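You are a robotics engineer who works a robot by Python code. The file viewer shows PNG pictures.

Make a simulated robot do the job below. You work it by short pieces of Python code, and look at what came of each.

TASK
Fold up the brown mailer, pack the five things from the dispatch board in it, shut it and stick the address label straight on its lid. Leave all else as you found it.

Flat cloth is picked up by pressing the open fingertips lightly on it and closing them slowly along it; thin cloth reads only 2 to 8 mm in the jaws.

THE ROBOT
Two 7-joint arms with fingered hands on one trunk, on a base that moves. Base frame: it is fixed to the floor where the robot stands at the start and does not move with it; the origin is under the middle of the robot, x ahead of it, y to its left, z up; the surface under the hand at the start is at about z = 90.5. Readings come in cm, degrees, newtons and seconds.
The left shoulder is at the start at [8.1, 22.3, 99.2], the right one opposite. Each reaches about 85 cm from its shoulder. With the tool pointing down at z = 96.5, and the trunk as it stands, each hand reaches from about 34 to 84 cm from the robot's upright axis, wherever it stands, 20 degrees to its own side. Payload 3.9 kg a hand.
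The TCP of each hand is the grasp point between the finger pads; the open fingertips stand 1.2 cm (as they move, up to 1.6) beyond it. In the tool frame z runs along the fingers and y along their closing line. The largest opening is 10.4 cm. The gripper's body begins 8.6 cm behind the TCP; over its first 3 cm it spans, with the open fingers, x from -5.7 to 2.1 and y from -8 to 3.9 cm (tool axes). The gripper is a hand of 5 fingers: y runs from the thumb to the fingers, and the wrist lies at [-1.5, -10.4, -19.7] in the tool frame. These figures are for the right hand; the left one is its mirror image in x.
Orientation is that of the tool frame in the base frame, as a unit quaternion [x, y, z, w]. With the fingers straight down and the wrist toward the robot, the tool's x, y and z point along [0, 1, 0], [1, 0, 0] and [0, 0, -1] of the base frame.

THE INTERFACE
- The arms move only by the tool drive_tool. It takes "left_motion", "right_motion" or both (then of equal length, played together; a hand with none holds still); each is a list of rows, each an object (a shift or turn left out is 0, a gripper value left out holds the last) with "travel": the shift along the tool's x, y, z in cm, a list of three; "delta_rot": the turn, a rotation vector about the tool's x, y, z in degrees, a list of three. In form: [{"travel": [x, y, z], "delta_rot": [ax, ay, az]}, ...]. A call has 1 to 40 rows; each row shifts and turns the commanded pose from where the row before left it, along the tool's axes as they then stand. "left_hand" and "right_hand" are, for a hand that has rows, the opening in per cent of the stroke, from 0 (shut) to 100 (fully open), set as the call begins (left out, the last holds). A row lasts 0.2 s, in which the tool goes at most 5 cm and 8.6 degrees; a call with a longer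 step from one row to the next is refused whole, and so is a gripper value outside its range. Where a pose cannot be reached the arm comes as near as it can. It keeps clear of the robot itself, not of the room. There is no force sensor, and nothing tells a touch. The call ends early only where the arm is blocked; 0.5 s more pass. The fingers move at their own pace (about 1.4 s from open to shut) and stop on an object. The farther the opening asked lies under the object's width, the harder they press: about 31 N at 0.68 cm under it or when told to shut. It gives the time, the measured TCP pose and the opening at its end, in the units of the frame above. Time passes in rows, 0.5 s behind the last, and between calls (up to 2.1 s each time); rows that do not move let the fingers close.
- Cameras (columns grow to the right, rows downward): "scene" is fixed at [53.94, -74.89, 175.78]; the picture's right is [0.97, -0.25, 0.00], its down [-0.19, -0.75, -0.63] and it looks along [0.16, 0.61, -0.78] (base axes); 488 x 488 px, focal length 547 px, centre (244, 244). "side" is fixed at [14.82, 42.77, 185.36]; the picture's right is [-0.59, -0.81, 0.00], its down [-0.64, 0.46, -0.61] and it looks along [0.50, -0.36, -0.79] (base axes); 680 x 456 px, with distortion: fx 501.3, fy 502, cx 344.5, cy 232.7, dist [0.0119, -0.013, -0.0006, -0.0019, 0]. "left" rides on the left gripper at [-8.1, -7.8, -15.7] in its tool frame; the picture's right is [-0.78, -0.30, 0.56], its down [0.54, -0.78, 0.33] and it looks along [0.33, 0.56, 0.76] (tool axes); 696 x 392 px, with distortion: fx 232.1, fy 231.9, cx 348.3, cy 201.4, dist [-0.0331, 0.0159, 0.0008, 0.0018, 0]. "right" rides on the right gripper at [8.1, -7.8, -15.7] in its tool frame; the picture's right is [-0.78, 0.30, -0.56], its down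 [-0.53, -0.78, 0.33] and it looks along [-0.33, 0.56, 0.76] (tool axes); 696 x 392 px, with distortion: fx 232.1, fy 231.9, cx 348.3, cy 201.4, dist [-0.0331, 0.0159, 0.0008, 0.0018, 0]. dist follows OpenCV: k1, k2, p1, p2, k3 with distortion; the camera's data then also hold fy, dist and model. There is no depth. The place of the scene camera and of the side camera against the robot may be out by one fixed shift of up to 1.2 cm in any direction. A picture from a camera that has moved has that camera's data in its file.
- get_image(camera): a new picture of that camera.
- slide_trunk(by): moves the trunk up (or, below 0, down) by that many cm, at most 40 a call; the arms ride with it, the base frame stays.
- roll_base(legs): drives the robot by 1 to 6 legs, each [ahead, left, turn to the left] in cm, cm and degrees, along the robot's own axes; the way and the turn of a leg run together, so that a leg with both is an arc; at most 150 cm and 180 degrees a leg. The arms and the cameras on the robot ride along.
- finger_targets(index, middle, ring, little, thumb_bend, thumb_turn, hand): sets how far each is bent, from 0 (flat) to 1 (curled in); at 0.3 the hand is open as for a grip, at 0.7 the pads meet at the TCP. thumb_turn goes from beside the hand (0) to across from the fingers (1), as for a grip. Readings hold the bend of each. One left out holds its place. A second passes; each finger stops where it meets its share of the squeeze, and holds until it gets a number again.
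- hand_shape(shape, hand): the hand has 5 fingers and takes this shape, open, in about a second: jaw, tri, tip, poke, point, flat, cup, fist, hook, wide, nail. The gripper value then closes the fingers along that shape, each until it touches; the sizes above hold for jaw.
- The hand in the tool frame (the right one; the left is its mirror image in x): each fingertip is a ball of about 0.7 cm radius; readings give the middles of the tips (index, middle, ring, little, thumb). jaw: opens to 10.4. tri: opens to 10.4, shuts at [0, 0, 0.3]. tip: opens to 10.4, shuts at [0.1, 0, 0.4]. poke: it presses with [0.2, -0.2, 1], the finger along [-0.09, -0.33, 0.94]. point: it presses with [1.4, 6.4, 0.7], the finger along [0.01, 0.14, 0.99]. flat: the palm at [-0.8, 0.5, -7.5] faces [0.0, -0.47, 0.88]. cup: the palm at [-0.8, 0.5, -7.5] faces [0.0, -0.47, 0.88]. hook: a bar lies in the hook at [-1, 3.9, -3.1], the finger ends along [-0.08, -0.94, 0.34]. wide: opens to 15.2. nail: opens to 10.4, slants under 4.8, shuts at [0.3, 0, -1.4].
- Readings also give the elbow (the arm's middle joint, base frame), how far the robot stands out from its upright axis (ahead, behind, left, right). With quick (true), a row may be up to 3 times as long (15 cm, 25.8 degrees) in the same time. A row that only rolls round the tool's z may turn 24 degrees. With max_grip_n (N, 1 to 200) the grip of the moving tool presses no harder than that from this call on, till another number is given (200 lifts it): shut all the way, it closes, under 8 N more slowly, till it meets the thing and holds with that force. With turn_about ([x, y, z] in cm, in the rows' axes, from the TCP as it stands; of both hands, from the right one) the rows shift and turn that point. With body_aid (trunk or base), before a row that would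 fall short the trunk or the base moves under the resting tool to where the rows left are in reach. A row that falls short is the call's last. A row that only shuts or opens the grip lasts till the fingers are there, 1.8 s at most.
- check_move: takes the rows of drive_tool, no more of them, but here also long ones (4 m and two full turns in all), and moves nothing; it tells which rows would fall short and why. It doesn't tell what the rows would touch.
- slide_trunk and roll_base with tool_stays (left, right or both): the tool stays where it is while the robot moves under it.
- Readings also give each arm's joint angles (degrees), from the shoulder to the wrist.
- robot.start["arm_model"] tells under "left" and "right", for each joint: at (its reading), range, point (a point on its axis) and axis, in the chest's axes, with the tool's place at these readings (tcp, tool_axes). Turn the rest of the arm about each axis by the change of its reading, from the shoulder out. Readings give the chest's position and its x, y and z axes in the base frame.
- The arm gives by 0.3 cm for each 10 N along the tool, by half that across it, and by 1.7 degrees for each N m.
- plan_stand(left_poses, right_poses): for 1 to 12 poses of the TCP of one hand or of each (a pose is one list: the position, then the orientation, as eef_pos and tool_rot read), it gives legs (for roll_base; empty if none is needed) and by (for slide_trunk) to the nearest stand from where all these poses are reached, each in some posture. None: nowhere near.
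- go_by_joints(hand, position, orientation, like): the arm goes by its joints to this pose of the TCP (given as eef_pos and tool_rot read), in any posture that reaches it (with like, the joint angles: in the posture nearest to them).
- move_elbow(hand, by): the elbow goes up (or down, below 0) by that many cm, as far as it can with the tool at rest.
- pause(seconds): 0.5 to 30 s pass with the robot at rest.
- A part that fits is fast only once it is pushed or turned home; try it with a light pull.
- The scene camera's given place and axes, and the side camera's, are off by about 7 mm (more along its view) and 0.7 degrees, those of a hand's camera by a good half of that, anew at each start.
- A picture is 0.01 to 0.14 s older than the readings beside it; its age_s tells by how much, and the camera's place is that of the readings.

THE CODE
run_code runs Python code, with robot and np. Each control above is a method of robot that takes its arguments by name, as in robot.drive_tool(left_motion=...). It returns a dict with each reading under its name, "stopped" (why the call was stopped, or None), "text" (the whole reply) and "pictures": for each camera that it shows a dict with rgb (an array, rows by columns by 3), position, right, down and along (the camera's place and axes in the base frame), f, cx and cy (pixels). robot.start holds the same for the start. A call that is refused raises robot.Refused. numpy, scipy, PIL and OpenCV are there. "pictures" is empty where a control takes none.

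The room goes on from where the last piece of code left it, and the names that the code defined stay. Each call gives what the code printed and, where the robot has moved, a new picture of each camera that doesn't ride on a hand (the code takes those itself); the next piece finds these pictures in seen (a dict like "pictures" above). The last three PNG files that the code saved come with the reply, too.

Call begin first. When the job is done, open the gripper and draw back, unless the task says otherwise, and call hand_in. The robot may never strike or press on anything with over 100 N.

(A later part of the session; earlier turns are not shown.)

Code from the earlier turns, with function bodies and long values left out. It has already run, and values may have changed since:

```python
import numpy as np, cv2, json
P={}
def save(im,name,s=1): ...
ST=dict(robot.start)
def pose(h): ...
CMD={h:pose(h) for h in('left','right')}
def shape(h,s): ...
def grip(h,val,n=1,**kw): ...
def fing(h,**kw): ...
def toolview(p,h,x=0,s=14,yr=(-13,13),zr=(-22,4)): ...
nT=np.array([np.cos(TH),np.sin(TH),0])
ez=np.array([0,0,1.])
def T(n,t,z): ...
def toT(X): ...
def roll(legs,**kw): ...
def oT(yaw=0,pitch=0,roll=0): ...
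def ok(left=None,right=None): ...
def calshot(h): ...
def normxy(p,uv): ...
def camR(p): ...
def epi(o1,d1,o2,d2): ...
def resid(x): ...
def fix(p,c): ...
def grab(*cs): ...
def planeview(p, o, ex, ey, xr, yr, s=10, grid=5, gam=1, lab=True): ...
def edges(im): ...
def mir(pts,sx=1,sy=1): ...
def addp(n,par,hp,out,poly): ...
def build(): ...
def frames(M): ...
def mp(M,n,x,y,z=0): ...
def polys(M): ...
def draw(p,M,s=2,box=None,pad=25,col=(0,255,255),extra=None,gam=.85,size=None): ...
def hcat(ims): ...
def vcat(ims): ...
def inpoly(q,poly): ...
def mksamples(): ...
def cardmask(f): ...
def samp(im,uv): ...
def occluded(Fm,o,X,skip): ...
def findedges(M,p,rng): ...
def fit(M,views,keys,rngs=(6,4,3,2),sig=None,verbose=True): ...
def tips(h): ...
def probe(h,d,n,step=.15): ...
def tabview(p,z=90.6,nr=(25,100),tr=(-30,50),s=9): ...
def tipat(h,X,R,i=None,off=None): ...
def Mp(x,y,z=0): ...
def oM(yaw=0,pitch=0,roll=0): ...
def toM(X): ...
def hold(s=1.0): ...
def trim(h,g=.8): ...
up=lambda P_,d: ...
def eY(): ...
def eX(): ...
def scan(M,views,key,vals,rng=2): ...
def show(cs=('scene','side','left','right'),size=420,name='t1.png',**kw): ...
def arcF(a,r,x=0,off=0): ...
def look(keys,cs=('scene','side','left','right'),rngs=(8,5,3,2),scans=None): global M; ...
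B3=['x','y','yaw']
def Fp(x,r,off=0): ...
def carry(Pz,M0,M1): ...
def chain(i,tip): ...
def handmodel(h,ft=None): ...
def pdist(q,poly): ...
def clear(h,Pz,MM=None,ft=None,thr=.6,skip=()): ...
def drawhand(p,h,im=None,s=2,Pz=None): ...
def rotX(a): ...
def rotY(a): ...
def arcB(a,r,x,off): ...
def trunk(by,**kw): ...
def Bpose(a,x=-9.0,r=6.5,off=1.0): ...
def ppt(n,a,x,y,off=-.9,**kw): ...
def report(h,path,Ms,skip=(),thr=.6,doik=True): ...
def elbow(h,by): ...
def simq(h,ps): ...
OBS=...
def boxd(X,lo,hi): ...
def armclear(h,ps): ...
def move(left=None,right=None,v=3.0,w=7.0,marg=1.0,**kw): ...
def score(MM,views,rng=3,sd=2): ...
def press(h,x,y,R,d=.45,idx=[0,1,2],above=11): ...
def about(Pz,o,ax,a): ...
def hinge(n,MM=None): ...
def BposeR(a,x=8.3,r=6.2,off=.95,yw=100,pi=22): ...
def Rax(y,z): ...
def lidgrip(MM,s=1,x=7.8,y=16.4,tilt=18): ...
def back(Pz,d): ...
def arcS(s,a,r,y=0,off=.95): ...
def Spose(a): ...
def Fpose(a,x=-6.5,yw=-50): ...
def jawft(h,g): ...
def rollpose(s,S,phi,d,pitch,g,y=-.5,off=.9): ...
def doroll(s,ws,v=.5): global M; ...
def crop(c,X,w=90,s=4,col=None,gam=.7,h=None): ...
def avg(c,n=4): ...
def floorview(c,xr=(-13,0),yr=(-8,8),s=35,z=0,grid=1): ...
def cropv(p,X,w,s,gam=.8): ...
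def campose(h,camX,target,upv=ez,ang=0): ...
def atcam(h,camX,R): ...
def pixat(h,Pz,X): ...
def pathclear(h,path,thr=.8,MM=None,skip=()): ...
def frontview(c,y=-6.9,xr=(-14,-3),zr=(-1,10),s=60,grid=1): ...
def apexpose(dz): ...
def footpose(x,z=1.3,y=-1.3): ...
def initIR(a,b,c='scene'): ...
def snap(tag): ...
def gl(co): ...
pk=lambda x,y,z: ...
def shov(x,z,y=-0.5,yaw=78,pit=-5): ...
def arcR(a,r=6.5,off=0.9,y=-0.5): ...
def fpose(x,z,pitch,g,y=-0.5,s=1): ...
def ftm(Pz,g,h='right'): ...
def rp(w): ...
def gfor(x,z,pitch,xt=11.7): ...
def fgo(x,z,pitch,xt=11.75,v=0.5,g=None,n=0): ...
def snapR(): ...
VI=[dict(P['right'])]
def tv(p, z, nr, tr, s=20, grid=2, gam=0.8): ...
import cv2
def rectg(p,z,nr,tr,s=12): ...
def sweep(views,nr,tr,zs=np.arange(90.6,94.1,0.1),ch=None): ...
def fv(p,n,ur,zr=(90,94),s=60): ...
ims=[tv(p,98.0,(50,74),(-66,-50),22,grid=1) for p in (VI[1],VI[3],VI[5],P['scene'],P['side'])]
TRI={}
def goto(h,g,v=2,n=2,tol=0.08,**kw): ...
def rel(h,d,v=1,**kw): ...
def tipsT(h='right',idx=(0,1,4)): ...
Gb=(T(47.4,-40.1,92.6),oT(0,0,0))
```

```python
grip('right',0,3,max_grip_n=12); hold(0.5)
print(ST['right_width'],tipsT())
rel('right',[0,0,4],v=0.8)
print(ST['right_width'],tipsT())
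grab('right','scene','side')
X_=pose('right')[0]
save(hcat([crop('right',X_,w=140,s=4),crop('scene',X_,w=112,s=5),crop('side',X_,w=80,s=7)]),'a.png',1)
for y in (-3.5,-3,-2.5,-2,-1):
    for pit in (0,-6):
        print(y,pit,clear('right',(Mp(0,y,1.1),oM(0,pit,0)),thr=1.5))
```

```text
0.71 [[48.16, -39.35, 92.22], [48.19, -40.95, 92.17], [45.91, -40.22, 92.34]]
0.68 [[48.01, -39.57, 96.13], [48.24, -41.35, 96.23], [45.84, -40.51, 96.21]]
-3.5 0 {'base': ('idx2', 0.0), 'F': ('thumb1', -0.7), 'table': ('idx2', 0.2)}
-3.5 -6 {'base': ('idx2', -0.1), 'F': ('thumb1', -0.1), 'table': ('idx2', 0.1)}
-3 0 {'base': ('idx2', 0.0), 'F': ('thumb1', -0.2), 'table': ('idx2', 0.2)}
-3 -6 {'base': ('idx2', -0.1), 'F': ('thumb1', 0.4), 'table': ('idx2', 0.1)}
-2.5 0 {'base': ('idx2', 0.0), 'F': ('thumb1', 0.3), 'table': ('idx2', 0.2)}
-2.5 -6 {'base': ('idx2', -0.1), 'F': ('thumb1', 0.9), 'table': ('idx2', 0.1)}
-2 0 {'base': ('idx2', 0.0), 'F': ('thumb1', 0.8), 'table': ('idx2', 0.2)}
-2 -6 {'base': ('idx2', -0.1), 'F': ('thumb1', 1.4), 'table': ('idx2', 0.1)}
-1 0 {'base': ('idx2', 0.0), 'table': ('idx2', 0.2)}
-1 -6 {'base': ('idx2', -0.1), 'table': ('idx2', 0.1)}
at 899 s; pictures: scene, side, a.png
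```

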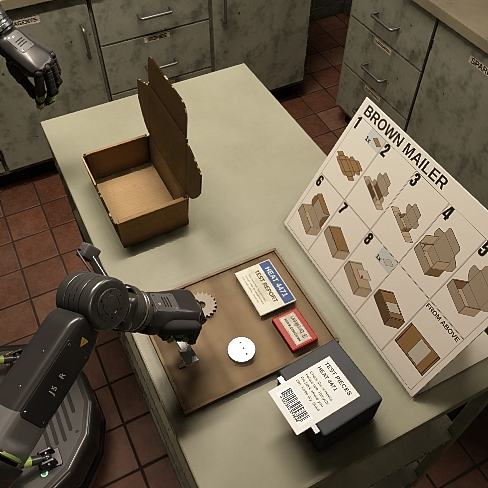

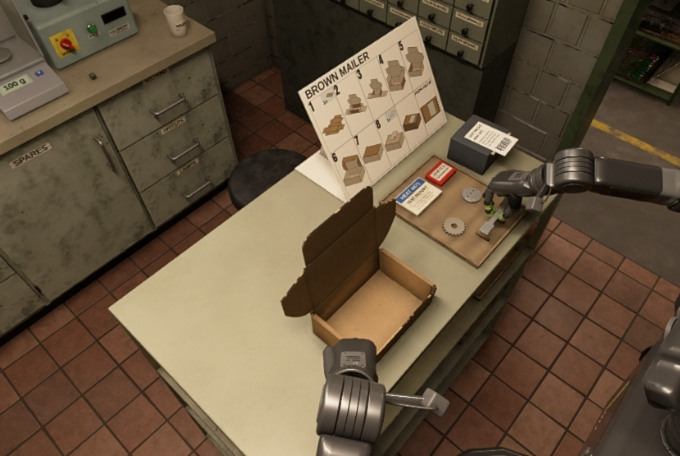

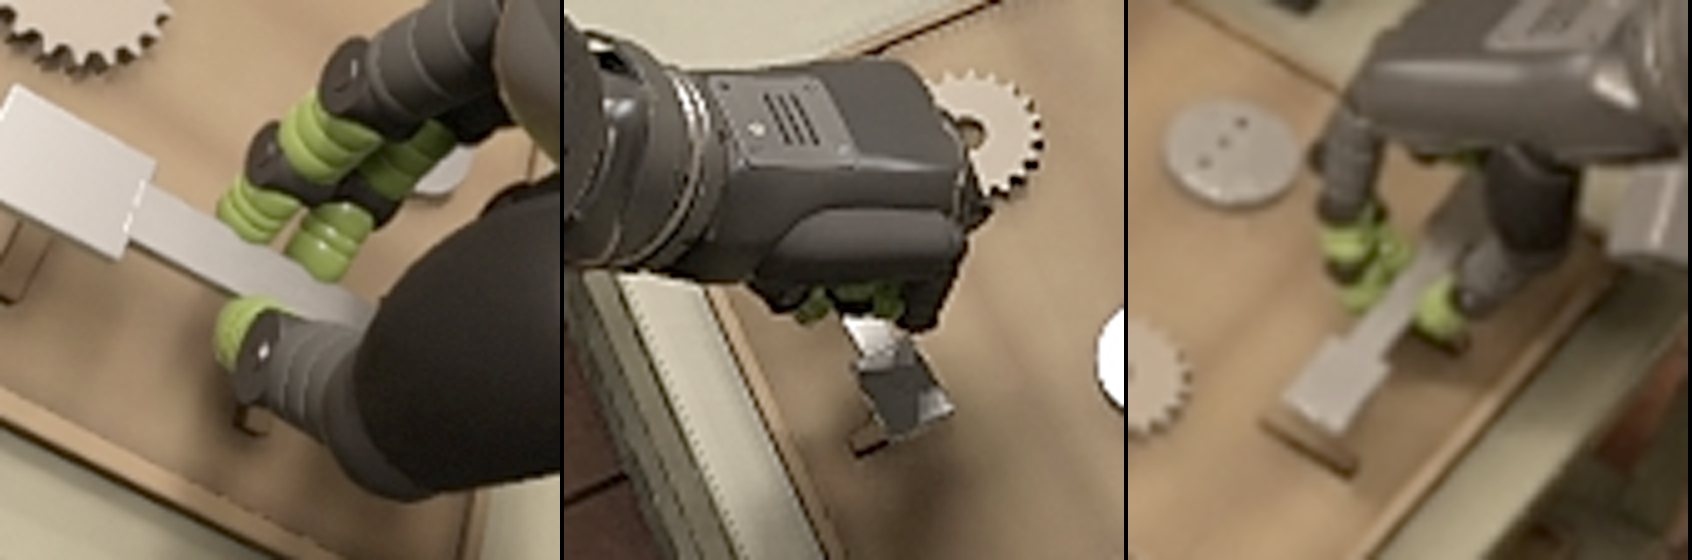

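```python
Lp=(T(46,21,110),oT(-65,0,0))
Pb=(Mp(0,-2.2,1.15),oM(0,-4,0))
print(ok(left=[Lp]),ok(right=[(T(48,-38,103),oT(0,0,0)),up(Pb,11.5),Pb]))
move(left=Lp,v=3)
move(right=[(T(48,-38,103.5),oT(0,0,0)),up(Pb,11.5)],v=2.5)
print(ST['right_width'],ST['right_elbow'])
print(goto('right',up(Pb,8),v=1.5))
print(goto('right',up(Pb,1.5),v=1.2))
grab('right','left','scene','side')
X_=pose('right')[0]
save(hcat([crop('right',X_,w=200,s=3),crop('left',X_,w=200,s=3),crop('side',X_,w=120,s=5)]),'a.png',1)
```

```text
True True
left [ 40.25  30.19 109.71] err [-0.17 -0.2  -0.29] 0.2 w 0.03 q [109  63 -75 100 117 -81 -23]
right [ 50.5    7.86 103.4 ] err [ 0.09  0.21 -0.05] 0.4 w 0.69 q [101  17 -76  99  65 -99  77]
0.69 [43.2, -24.81, 115.6]
[-0.09  0.01 -0.06]
[-0.   -0.09  0.01]
at 908 s; pictures: scene, side, a.png
```

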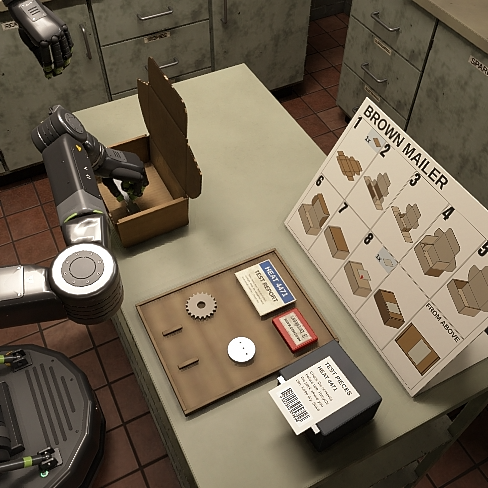

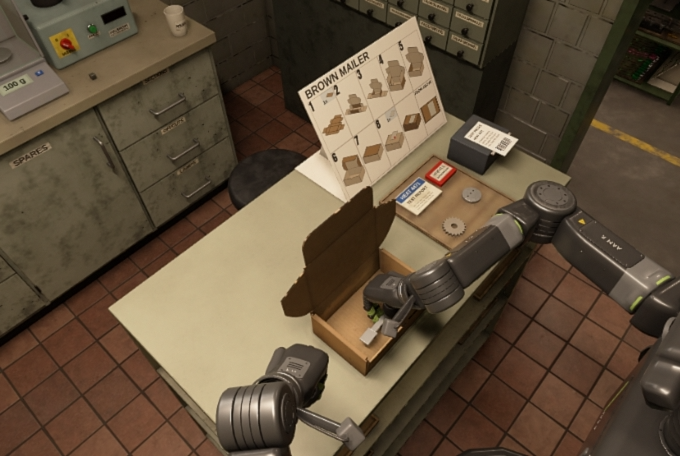

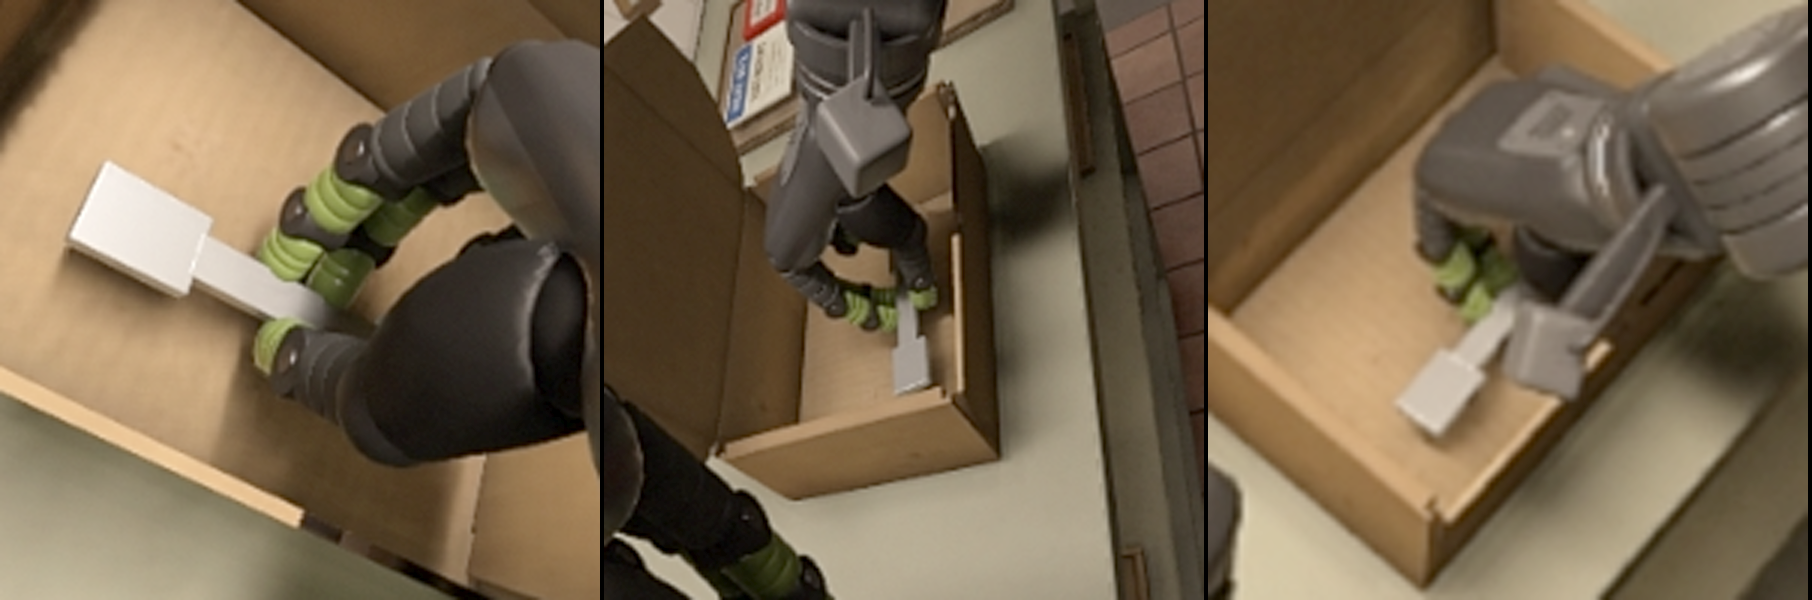

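```python
rel('right',[0,0,-1.45],v=0.5)
print([toM(t).round(2).tolist() for t in np.array(tips('right'))[[0,1,4]]])
grip('right',17,2); hold(0.5)
rel('right',eY()*0.3+ez*11,v=1.5)
look(B3+['F','B','L'])
def trift(g):
    gs=sorted(TRI); A_=np.array([TRI[k] for k in gs]); return np.array([[np.interp(g,gs,A_[:,i,j]) for j in range(3)] for i in range(5)])
for nm,g,xs in (('gear',66,(-3.6,-3.0)),('disc',56,(2.6,3.2))):
  for x in xs:
    for y in (1.5,2.1):
      for yaw in (45,60,75,90):
        c_=clear('right',(Mp(x,y,1.15),oM(yaw,0,0)),ft=trift(g),thr=1.0)
        print(nm,x,y,yaw,{k:v for k,v in c_.items() if k not in('base','table')})
save(floorview('right',(-12,12),(-8,8),30),'a.png',1)
```

```text
[[-0.62, -1.26, 0.69], [1.01, -1.32, 0.7], [-0.04, -3.51, 1.02]]
fit 1115 0.49 {'x': 52.51, 'y': 8.19, 'yaw': 12.1, 'F': 86.4, 'B': 82.9, 'L': 1.3}
gear -3.6 1.5 45 {'B': ('mid1', 0.4), 'L': ('lit0', 0.7)}
gear -3.6 1.5 60 {'B': ('lit0', 0.5), 'L': ('lit0', 0.6), 'IL': ('idx1', 1.0)}
gear -3.6 1.5 75 {'B': ('lit0', 0.7), 'L': ('palm', 0.6), 'BL': ('mid0', 0.9), 'IL': ('mid0', 0.2)}
gear -3.6 1.5 90 {'L': ('wrist', 1.0), 'LT': ('wrist', 1.0), 'BL': ('mid0', 0.4), 'SL': ('mid0', 0.6), 'PL': ('mid0', 0.7), 'IL': ('mid0', -0.2)}
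gear -3.6 2.1 45 {'B': ('mid1', -0.2), 'L': ('lit0', 0.1)}
gear -3.6 2.1 60 {'B': ('lit0', -0.1), 'L': ('lit0', -0.0), 'IL': ('idx1', 1.0)}
gear -3.6 2.1 75 {'B': ('lit0', 0.1), 'L': ('palm', 0.1), 'BL': ('mid0', 0.9), 'IL': ('mid0', 0.2)}
gear -3.6 2.1 90 {'B': ('lit0', 0.6), 'L': ('wrist', 0.4), 'LT': ('wrist', 0.4), 'BL': ('mid0', 0.4), 'SL': ('mid0', 0.6), 'PL': ('mid0', 0.7), 'IL': ('mid0', -0.2)}
gear -3.0 1.5 45 {'B': ('mid1', 0.4), 'L': ('lit0', 0.7)}
gear -3.0 1.5 60 {'B': ('lit0', 0.5), 'L': ('lit0', 0.6)}
gear -3.0 1.5 75 {'B': ('lit0', 0.7), 'L': ('palm', 0.6), 'IL': ('mid0', 0.8)}
gear -3.0 1.5 90 {'L': ('wrist', 1.0), 'LT': ('wrist', 1.0), 'IL': ('mid0', 0.4)}
gear -3.0 2.1 45 {'B': ('mid1', -0.2), 'L': ('lit0', 0.1)}
gear -3.0 2.1 60 {'B': ('lit0', -0.1), 'L': ('lit0', -0.0)}
gear -3.0 2.1 75 {'B': ('lit0', 0.1), 'L': ('palm', 0.1), 'IL': ('mid0', 0.8)}
gear -3.0 2.1 90 {'B': ('lit0', 0.6), 'L': ('wrist', 0.4), 'LT': ('wrist', 0.4), 'LR': ('wrist', 0.8), 'IL': ('mid0', 0.4)}
disc 2.6 1.5 45 {'B': ('mid1', 0.6), 'L': ('lit0', 0.7)}
disc 2.6 1.5 60 {'B': ('lit0', 0.5), 'L': ('lit0', 0.6)}
disc 2.6 1.5 75 {'B': ('lit0', 0.8), 'L': ('palm', 0.6)}
disc 2.6 1.5 90 {}
disc 2.6 2.1 45 {'B': ('mid1', -0.0), 'L': ('lit0', 0.1)}
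disc 2.6 2.1 60 {'B': ('lit0', -0.1), 'L': ('lit0', -0.0)}
disc 2.6 2.1 75 {'B': ('lit0', 0.2), 'L': ('palm', 0.1)}
disc 2.6 2.1 90 {'B': ('lit0', 0.7), 'L': ('palm', 0.4), 'LR': ('wrist', 0.5)}
disc 3.2 1.5 45 {'B': ('mid1', 0.6), 'L': ('lit0', 0.7)}
disc 3.2 1.5 60 {'B': ('lit0', 0.5), 'L': ('lit0', 0.6)}
disc 3.2 1.5 75 {'B': ('lit0', 0.8), 'L': ('palm', 0.6)}
disc 3.2 1.5 90 {}
disc 3.2 2.1 45 {'B': ('mid1', -0.0), 'L': ('lit0', 0.1)}
disc 3.2 2.1 60 {'B': ('lit0', -0.1), 'L': ('lit0', -0.0)}
disc 3.2 2.1 75 {'B': ('lit0', 0.2), 'L': ('palm', 0.1)}
disc 3.2 2.1 90 {'B': ('lit0', 0.7), 'L': ('palm', 0.4), 'LR': ('wrist', 0.5)}
at 913 s; pictures: scene, side, a.png
```

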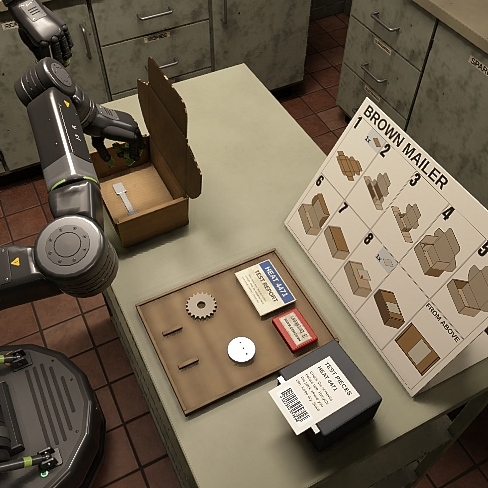

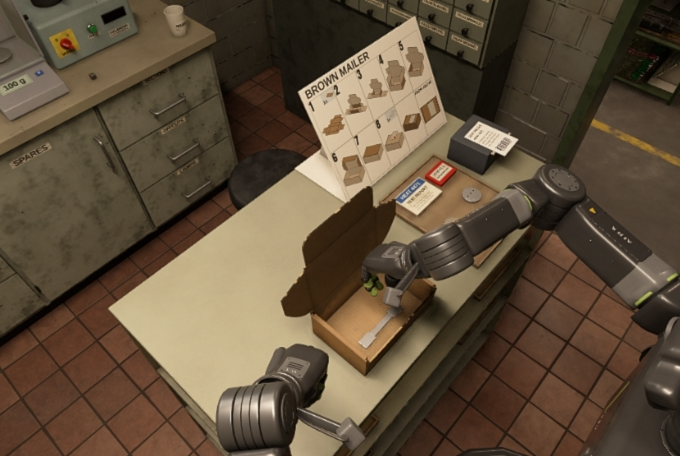

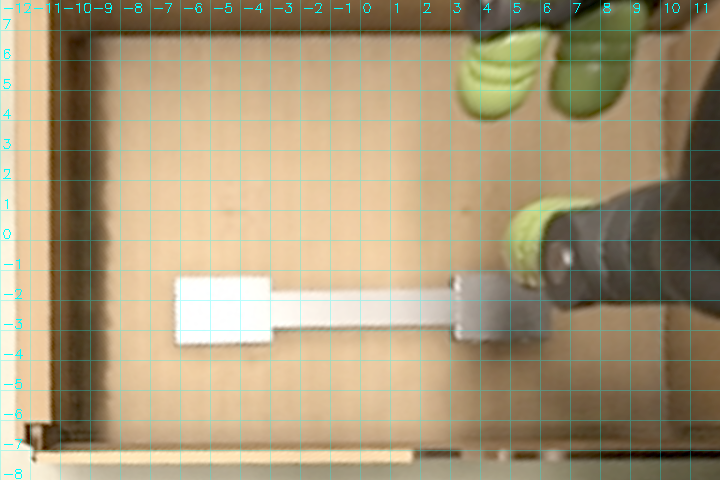

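```python
Gg=(T(54.0,-34.45,92.5),oT(30,0,0))
move(right=[(T(51,-20,104),oT(15,0,0)),up(Gg,7)],v=3,rh=68)
print(goto('right',up(Gg,2.0)))
rel('right',[0,0,-1.9],v=0.8)
for i in range(3):
    print(toT(pose('right')[0]).round(2),(CMD['right'][0][2]).round(2),tipsT())
    if i<2: rel('right',[0,0,-0.15],v=0.5)
grab('right','scene','side')
X_=pose('right')[0]
save(hcat([crop('right',X_,w=160,s=3.5),crop('scene',X_,w=112,s=5),crop('side',X_,w=80,s=7)]),'a.png',1)
```

```text
right [ 60.11 -22.07  99.53] err [-0.03 -0.02  0.03] 0.4 w 6.92 q [ 85  66 -64 100  86 -70   4]
[-0.07  0.16 -0.15]
[ 53.76 -34.37  92.61] 92.48 [[56.98, -31.5, 92.18], [57.86, -33.0, 92.17], [50.09, -36.54, 92.25]]
[ 53.77 -34.34  92.58] 92.33 [[56.99, -31.47, 92.15], [57.87, -32.97, 92.14], [50.1, -36.51, 92.21]]
[ 53.78 -34.38  92.43] 92.18 [[57.0, -31.51, 92.01], [57.88, -33.02, 91.99], [50.11, -36.56, 92.06]]
at 921 s; pictures: scene, side, a.png
```

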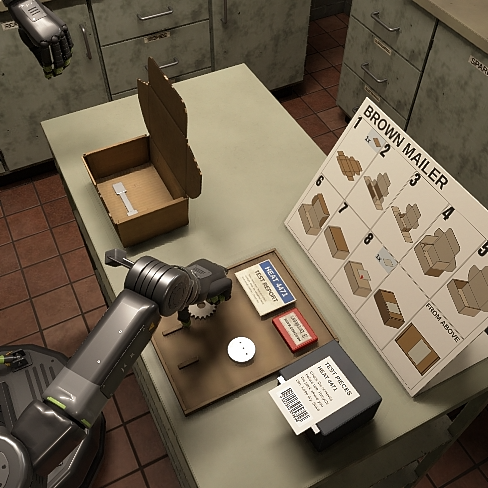

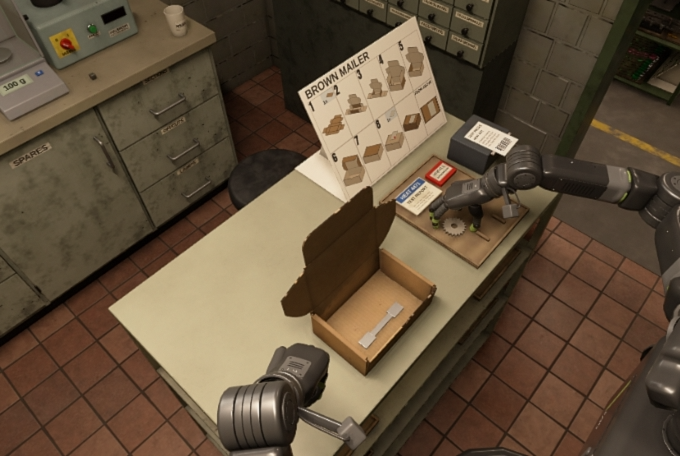

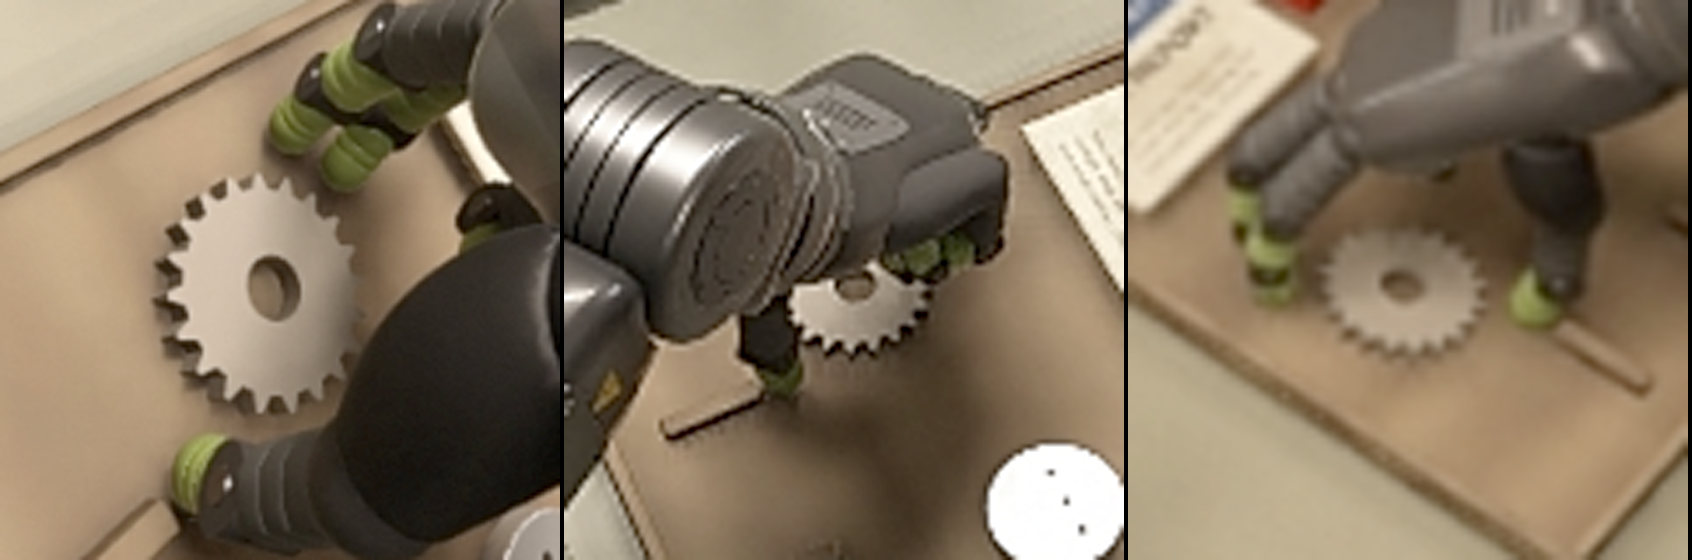

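```python
def look3(w=160):
    grab('right','scene','side')
    X_=pose('right')[0]
    save(hcat([crop('right',X_,w=w,s=560/w),crop('scene',X_,w=112,s=5),crop('side',X_,w=80,s=7)]),'a.png',1)
rel('right',nT*0.15,v=0.5)
grip('right',0,3,max_grip_n=15); hold(0.5)
print(ST['right_width'],tipsT())
rel('right',[0,0,1.0],v=0.3)
rel('right',[0,0,2.0],v=0.6); hold(0.5)
print(ST['right_width'],tipsT())
look3()
```

```text
4.65 [[56.21, -32.38, 92.16], [56.96, -33.84, 92.13], [51.22, -36.07, 92.27]]
0.01 [[54.01, -33.51, 94.78], [54.93, -35.15, 94.73], [53.56, -34.74, 94.87]]
at 926 s; pictures: scene, side, a.png
```

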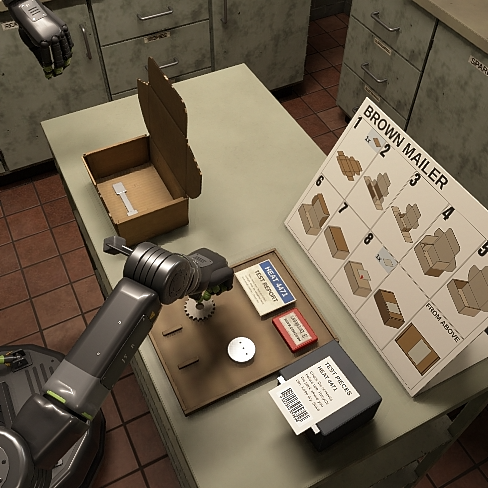

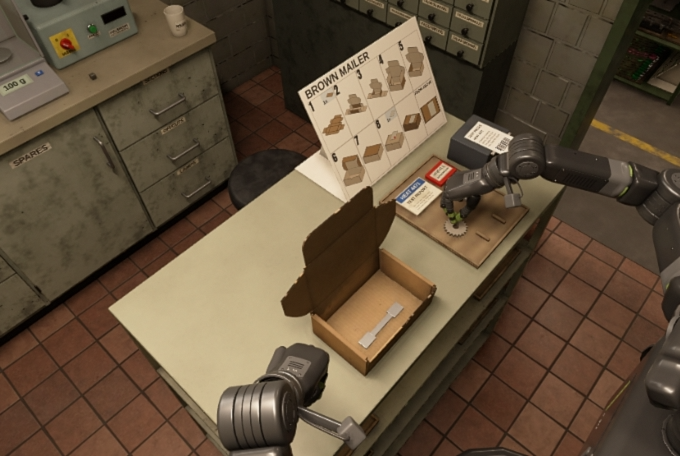

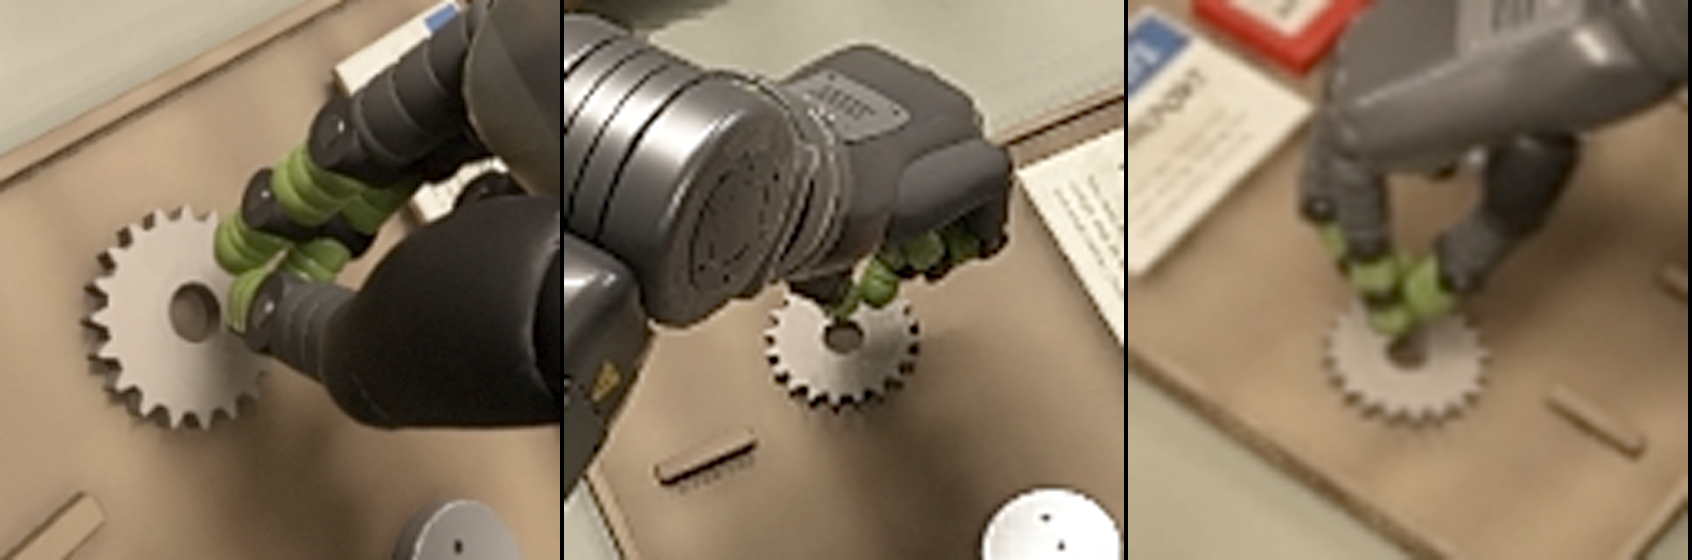

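```python
rel('right',[0,0,2.0],v=1,rh=68); hold(0.8)
grab('right','scene','side')
save(hcat([tv(P[c],92.1,(49,59),(-39.5,-29.5),40,grid=1) for c in ('right','scene','side')]),'b.png',1)
print(goto('right',up(Gg,0.3),v=0.8))
for i in range(7):
    rel('right',[0,0,-0.15],v=0.5)
    print(toT(pose('right')[0]).round(2),(CMD['right'][0][2]).round(2),(pose('right')[0][2]-CMD['right'][0][2]).round(2),tipsT())
    if pose('right')[0][2]-CMD['right'][0][2]>0.5: break
```

```text
[-0.14 -0.07  0.18]
[ 53.94 -34.55  92.74] 92.69 0.05 [[57.1, -31.69, 92.39], [58.0, -33.28, 92.42], [50.28, -36.74, 92.53]]
[ 53.94 -34.52  92.72] 92.54 0.18 [[57.1, -31.66, 92.37], [57.99, -33.24, 92.4], [50.28, -36.71, 92.51]]
[ 53.9  -34.44  92.55] 92.39 0.16 [[57.07, -31.58, 92.21], [57.99, -33.14, 92.24], [50.25, -36.63, 92.33]]
[ 53.9  -34.45  92.56] 92.24 0.32 [[57.06, -31.58, 92.24], [57.93, -33.16, 92.19], [50.25, -36.64, 92.32]]
[ 53.93 -34.45  92.54] 92.09 0.45 [[57.1, -31.59, 92.22], [57.96, -33.17, 92.17], [50.21, -36.6, 92.23]]
[ 53.91 -34.41  92.53] 91.94 0.59 [[57.08, -31.55, 92.21], [57.94, -33.13, 92.16], [50.31, -36.55, 92.19]]
at 934 s; pictures: scene, side, b.png
```

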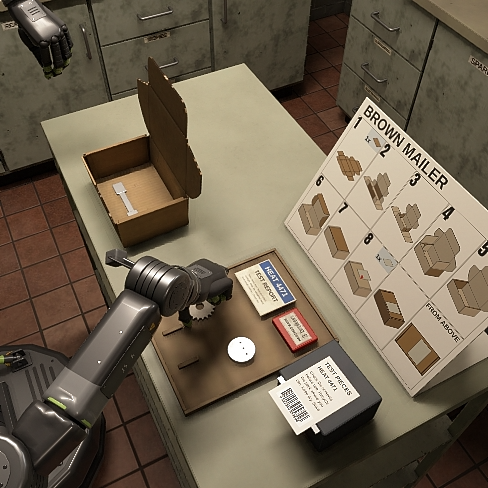

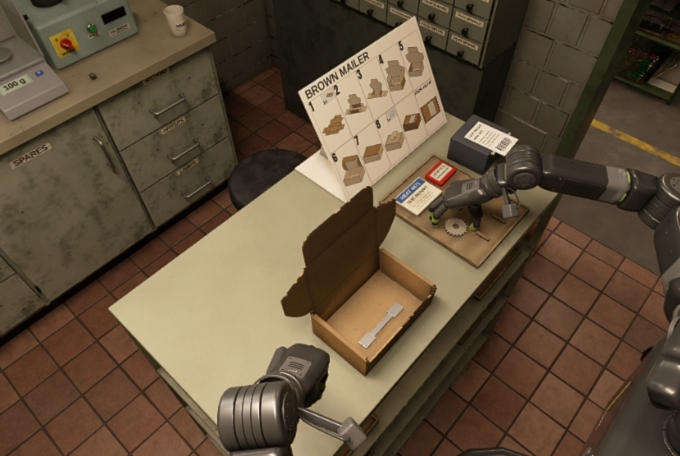

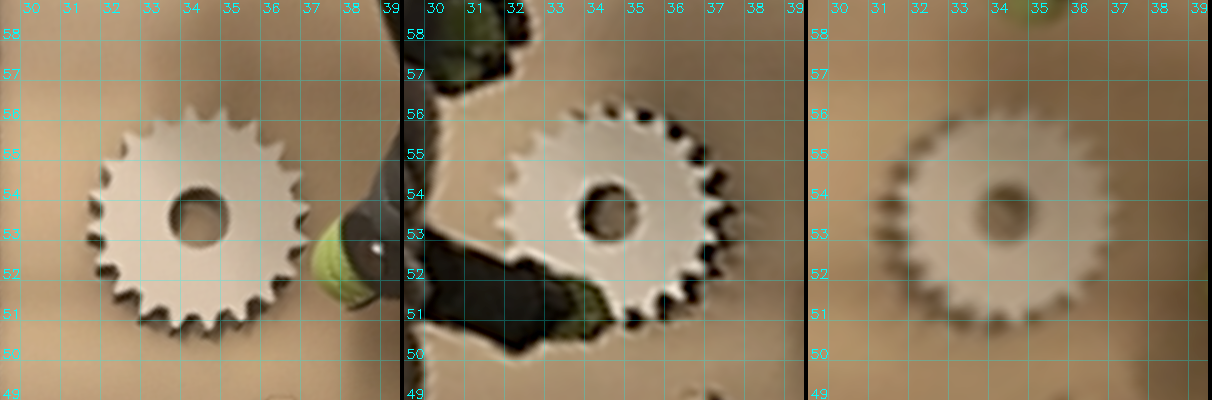

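```python
rel('right',-nT*0.3+ez*0.25,v=0.5)
grip('right',0,4,max_grip_n=6); hold(1.0)
print(ST['right_width'],tipsT())
for i in range(6):
    rel('right',[0,0,0.25],v=0.25)
    print(ST['right_width'],tipsT())
    if ST['right_width']<3.5: break
look3()
```

```text
4.86 [[55.64, -32.19, 92.13], [56.54, -33.69, 92.23], [50.6, -36.21, 92.12]]
4.83 [[55.63, -32.18, 92.15], [56.52, -33.68, 92.24], [50.59, -36.19, 92.16]]
4.32 [[55.61, -32.31, 92.56], [56.42, -33.85, 92.72], [51.13, -35.83, 92.73]]
3.94 [[55.25, -32.34, 92.78], [56.55, -33.75, 92.79], [51.34, -35.54, 92.86]]
3.67 [[55.15, -32.56, 92.95], [56.19, -34.07, 92.96], [51.5, -35.71, 92.91]]
1.62 [[54.42, -33.02, 93.09], [55.3, -34.62, 93.16], [52.1, -35.35, 93.29]]
at 941 s; pictures: scene, side, a.png
```

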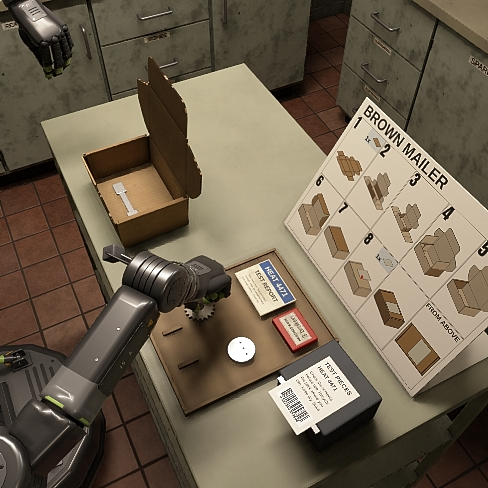

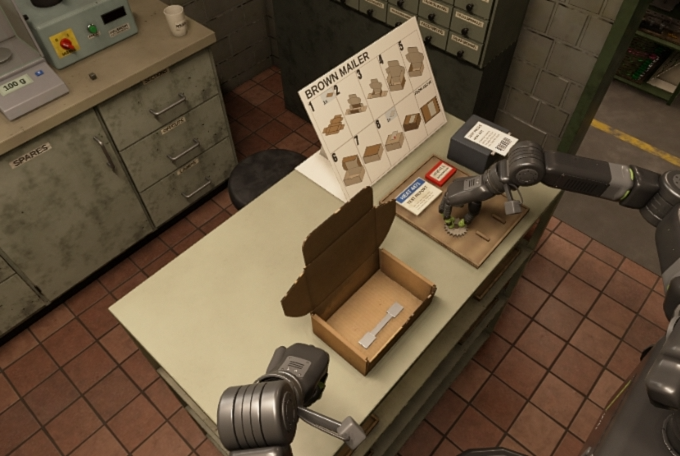

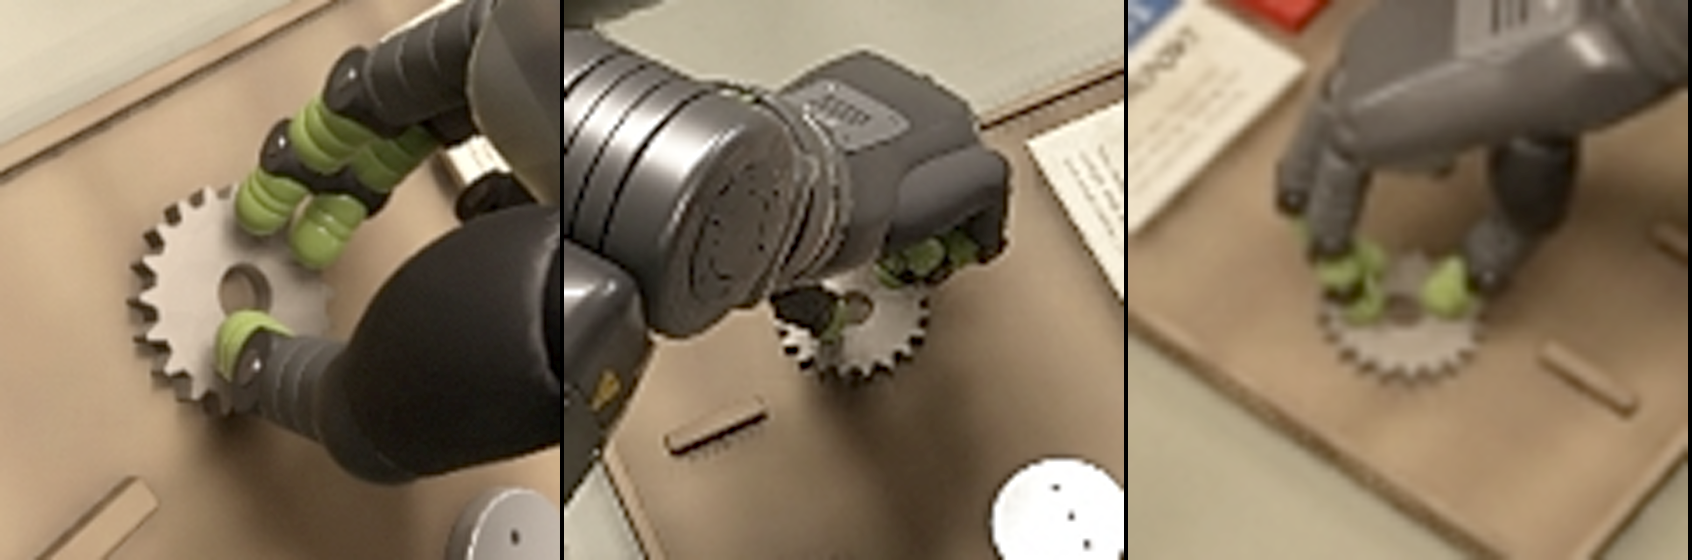

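```python
rel('right',[0,0,5],v=1.5,rh=68)
shape('right','nail'); hold(0.8)
NAIL={}; ims=[]
for g in (80,66,56,48,40,28):
    grip('right',g,2,max_grip_n=31); hold(0.8); NAIL[g]=np.array(ST['right_fingertips']); print(g,ST['right_width'],NAIL[g][[0,1,4]].round(2).tolist(),ST['right_bend'])
    grab('right','side'); X_=pose('right')[0]
    ims.append(vcat([crop('right',X_,w=150,s=2),crop('side',X_,w=60,s=5)]))
save(hcat(ims),'a.png',1)
```

```text
80 8.29 [[0.0, 4.8, 0.4], [-0.88, -0.39, -4.77], [0.07, -4.99, 0.3]] [0.38, 0.93, 0.95, 0.96, 0.38, 0.99]
66 6.96 [[-0.01, 4.12, 0.21], [-0.88, -0.39, -4.77], [0.05, -4.33, 0.13]] [0.45, 0.93, 0.95, 0.96, 0.42, 1.0]
56 5.78 [[0.02, 3.69, -0.66], [-0.88, -0.39, -4.77], [0.0, -3.71, -0.68]] [0.52, 0.93, 0.95, 0.96, 0.38, 1.0]
48 4.97 [[0.14, 3.2, -1.21], [-0.88, -0.39, -4.77], [0.09, -3.26, -1.41]] [0.58, 0.93, 0.95, 0.96, 0.38, 1.0]
40 4.15 [[0.07, 2.83, -1.48], [-0.97, -0.39, -4.78], [0.09, -2.84, -1.52]] [0.63, 0.93, 0.95, 0.96, 0.42, 1.0]
28 2.87 [[0.24, 2.11, -1.39], [-0.9, -0.34, -4.66], [0.2, -2.16, -1.5]] [0.7, 0.93, 0.95, 0.96, 0.5, 1.0]
at 957 s; pictures: scene, side, a.png
```

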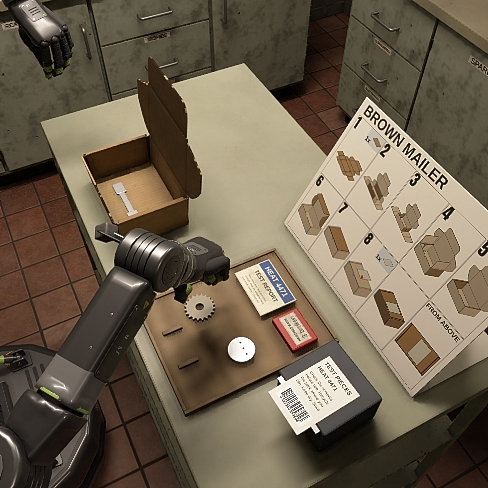

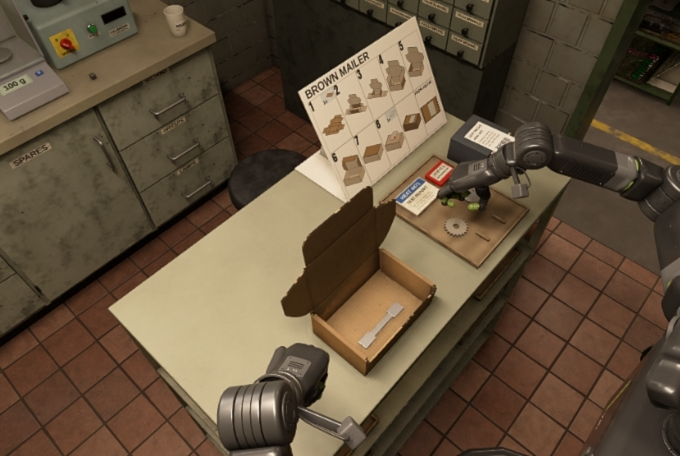

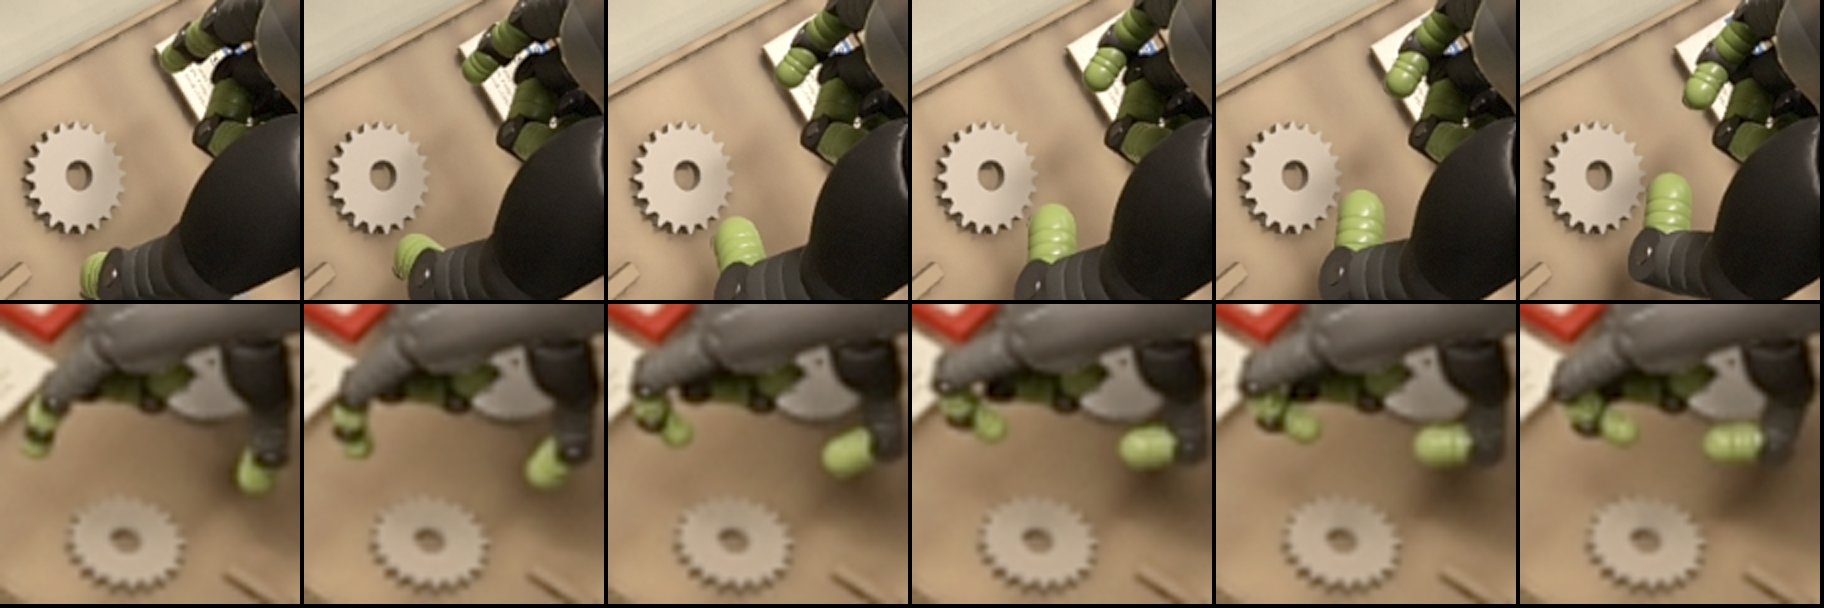

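```python
def circ(p,z,c,R,rin=0.35):
    # find centre of a round thing by radial gradient voting in the rectified view
    s=30; nr=(c[0]-R-1.5,c[0]+R+1.5); tr=(c[1]-R-1.5,c[1]+R+1.5)
    im=rectg(p,z,nr,tr,s).astype(np.float32).mean(2); im=cv2.GaussianBlur(im,(0,0),1.5)
    gx=cv2.Sobel(im,cv2.CV_32F,1,0); gy=cv2.Sobel(im,cv2.CV_32F,0,1)
    a=np.linspace(0,2*np.pi,90,endpoint=False); best=None
    for du in np.arange(-1,1.01,0.04):
        for dv in np.arange(-1,1.01,0.04):
            u=((R+1.5+du+R*np.cos(a))*s).astype(int); v=((R+1.5+dv+R*np.sin(a))*s).astype(int)
            sc=np.sum(np.sqrt(np.abs(gx[v,u]*np.cos(a)+gy[v,u]*np.sin(a))))
            if best is None or sc>best[0]: best=(sc,du,dv)
    return round(c[0]-best[2],2),round(c[1]-best[1],2)
grip('right',60,2); hold(0.5)
grab('right','scene','side')
for c_ in ('right','scene','side'): print(c_,circ(P[c_],92.1,(53.6,-34.5),0.75))
save(hcat([tv(P[c],92.1,(49,59),(-39.5,-29.5),40,grid=1) for c in ('right','scene','side')]),'b.png',1)
print(ST['right_fingertips'])
```

```text
right (np.float64(53.4), np.float64(-34.5))
scene (np.float64(53.56), np.float64(-34.58))
side (np.float64(53.76), np.float64(-34.62))
[[0.05, 3.85, -0.28], [-0.9, -0.34, -4.66], [-2.51, -0.79, -5.52], [-3.5, -0.77, -6.23], [-0.03, -3.9, -0.4]]
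at 959 s; pictures: scene, side, b.png
```

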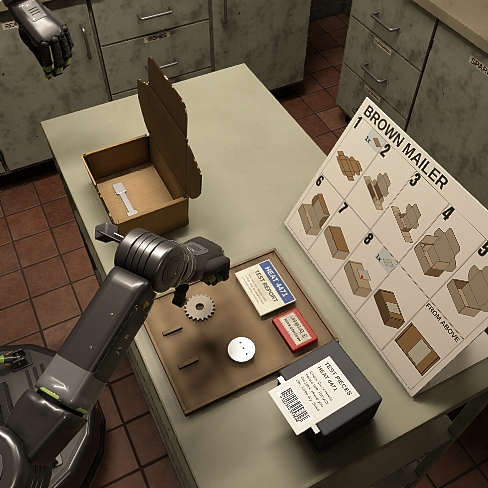

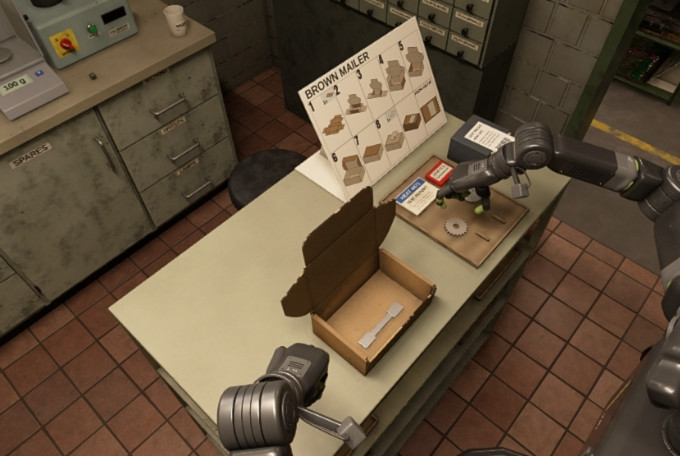

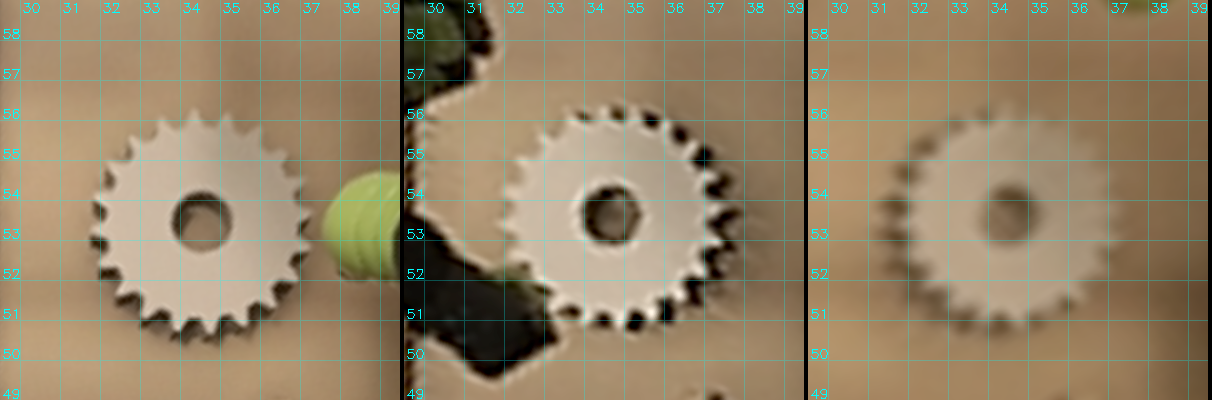

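```python
def touch(h,thr=0.3,step=0.15,n=8):
    e0=pose(h)[0][2]-CMD[h][0][2]
    for i in range(n):
        rel(h,[0,0,-step],v=0.5)
        e=pose(h)[0][2]-CMD[h][0][2]
        if e-e0>thr: break
    print('touch',round(e0,2),round(e,2),round(pose(h)[0][2],2))
Gg=(T(53.5,-34.55,92.3),oT(55,0,0))
move(right=up(Gg,3),v=2)
print(goto('right',Gg,v=0.8))
touch('right'); print(tipsT('right',(0,4)))
ims=[]
def s3():
    grab('right','side'); X_=pose('right')[0]+ez*0.5
    return vcat([crop('right',X_,w=150,s=3),crop('side',X_,w=64,s=7)])
ims.append(s3())
rel('right',[0,0,-0.35],v=0.35,rh=55,max_grip_n=8); hold(0.6)
print(ST['right_width'],tipsT('right',(0,4)),round(pose('right')[0][2]-CMD['right'][0][2],2)); ims.append(s3())
rel('right',[0,0,-0.25],v=0.25,rh=0); hold(1.0)
print(ST['right_width'],tipsT('right',(0,4)),round(pose('right')[0][2]-CMD['right'][0][2],2)); ims.append(s3())
save(hcat(ims),'a.png',1)
```

```text
right [ 59.49 -22.25  95.44] err [-0.18  0.01  0.14] 0.4 w 6.23 q [ 79  64 -63  91 102 -70 -31]
[ 0.02 -0.02 -0.06]
touch -0.09 0.26 91.84
[[55.71, -31.27, 92.13], [51.28, -37.64, 92.23]]
5.97 [[55.09, -31.96, 92.13], [51.39, -37.33, 92.14]] 0.34
5.65 [[55.15, -31.76, 92.09], [51.6, -37.19, 92.18]] 0.36
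at 969 s; pictures: scene, side, a.png
```

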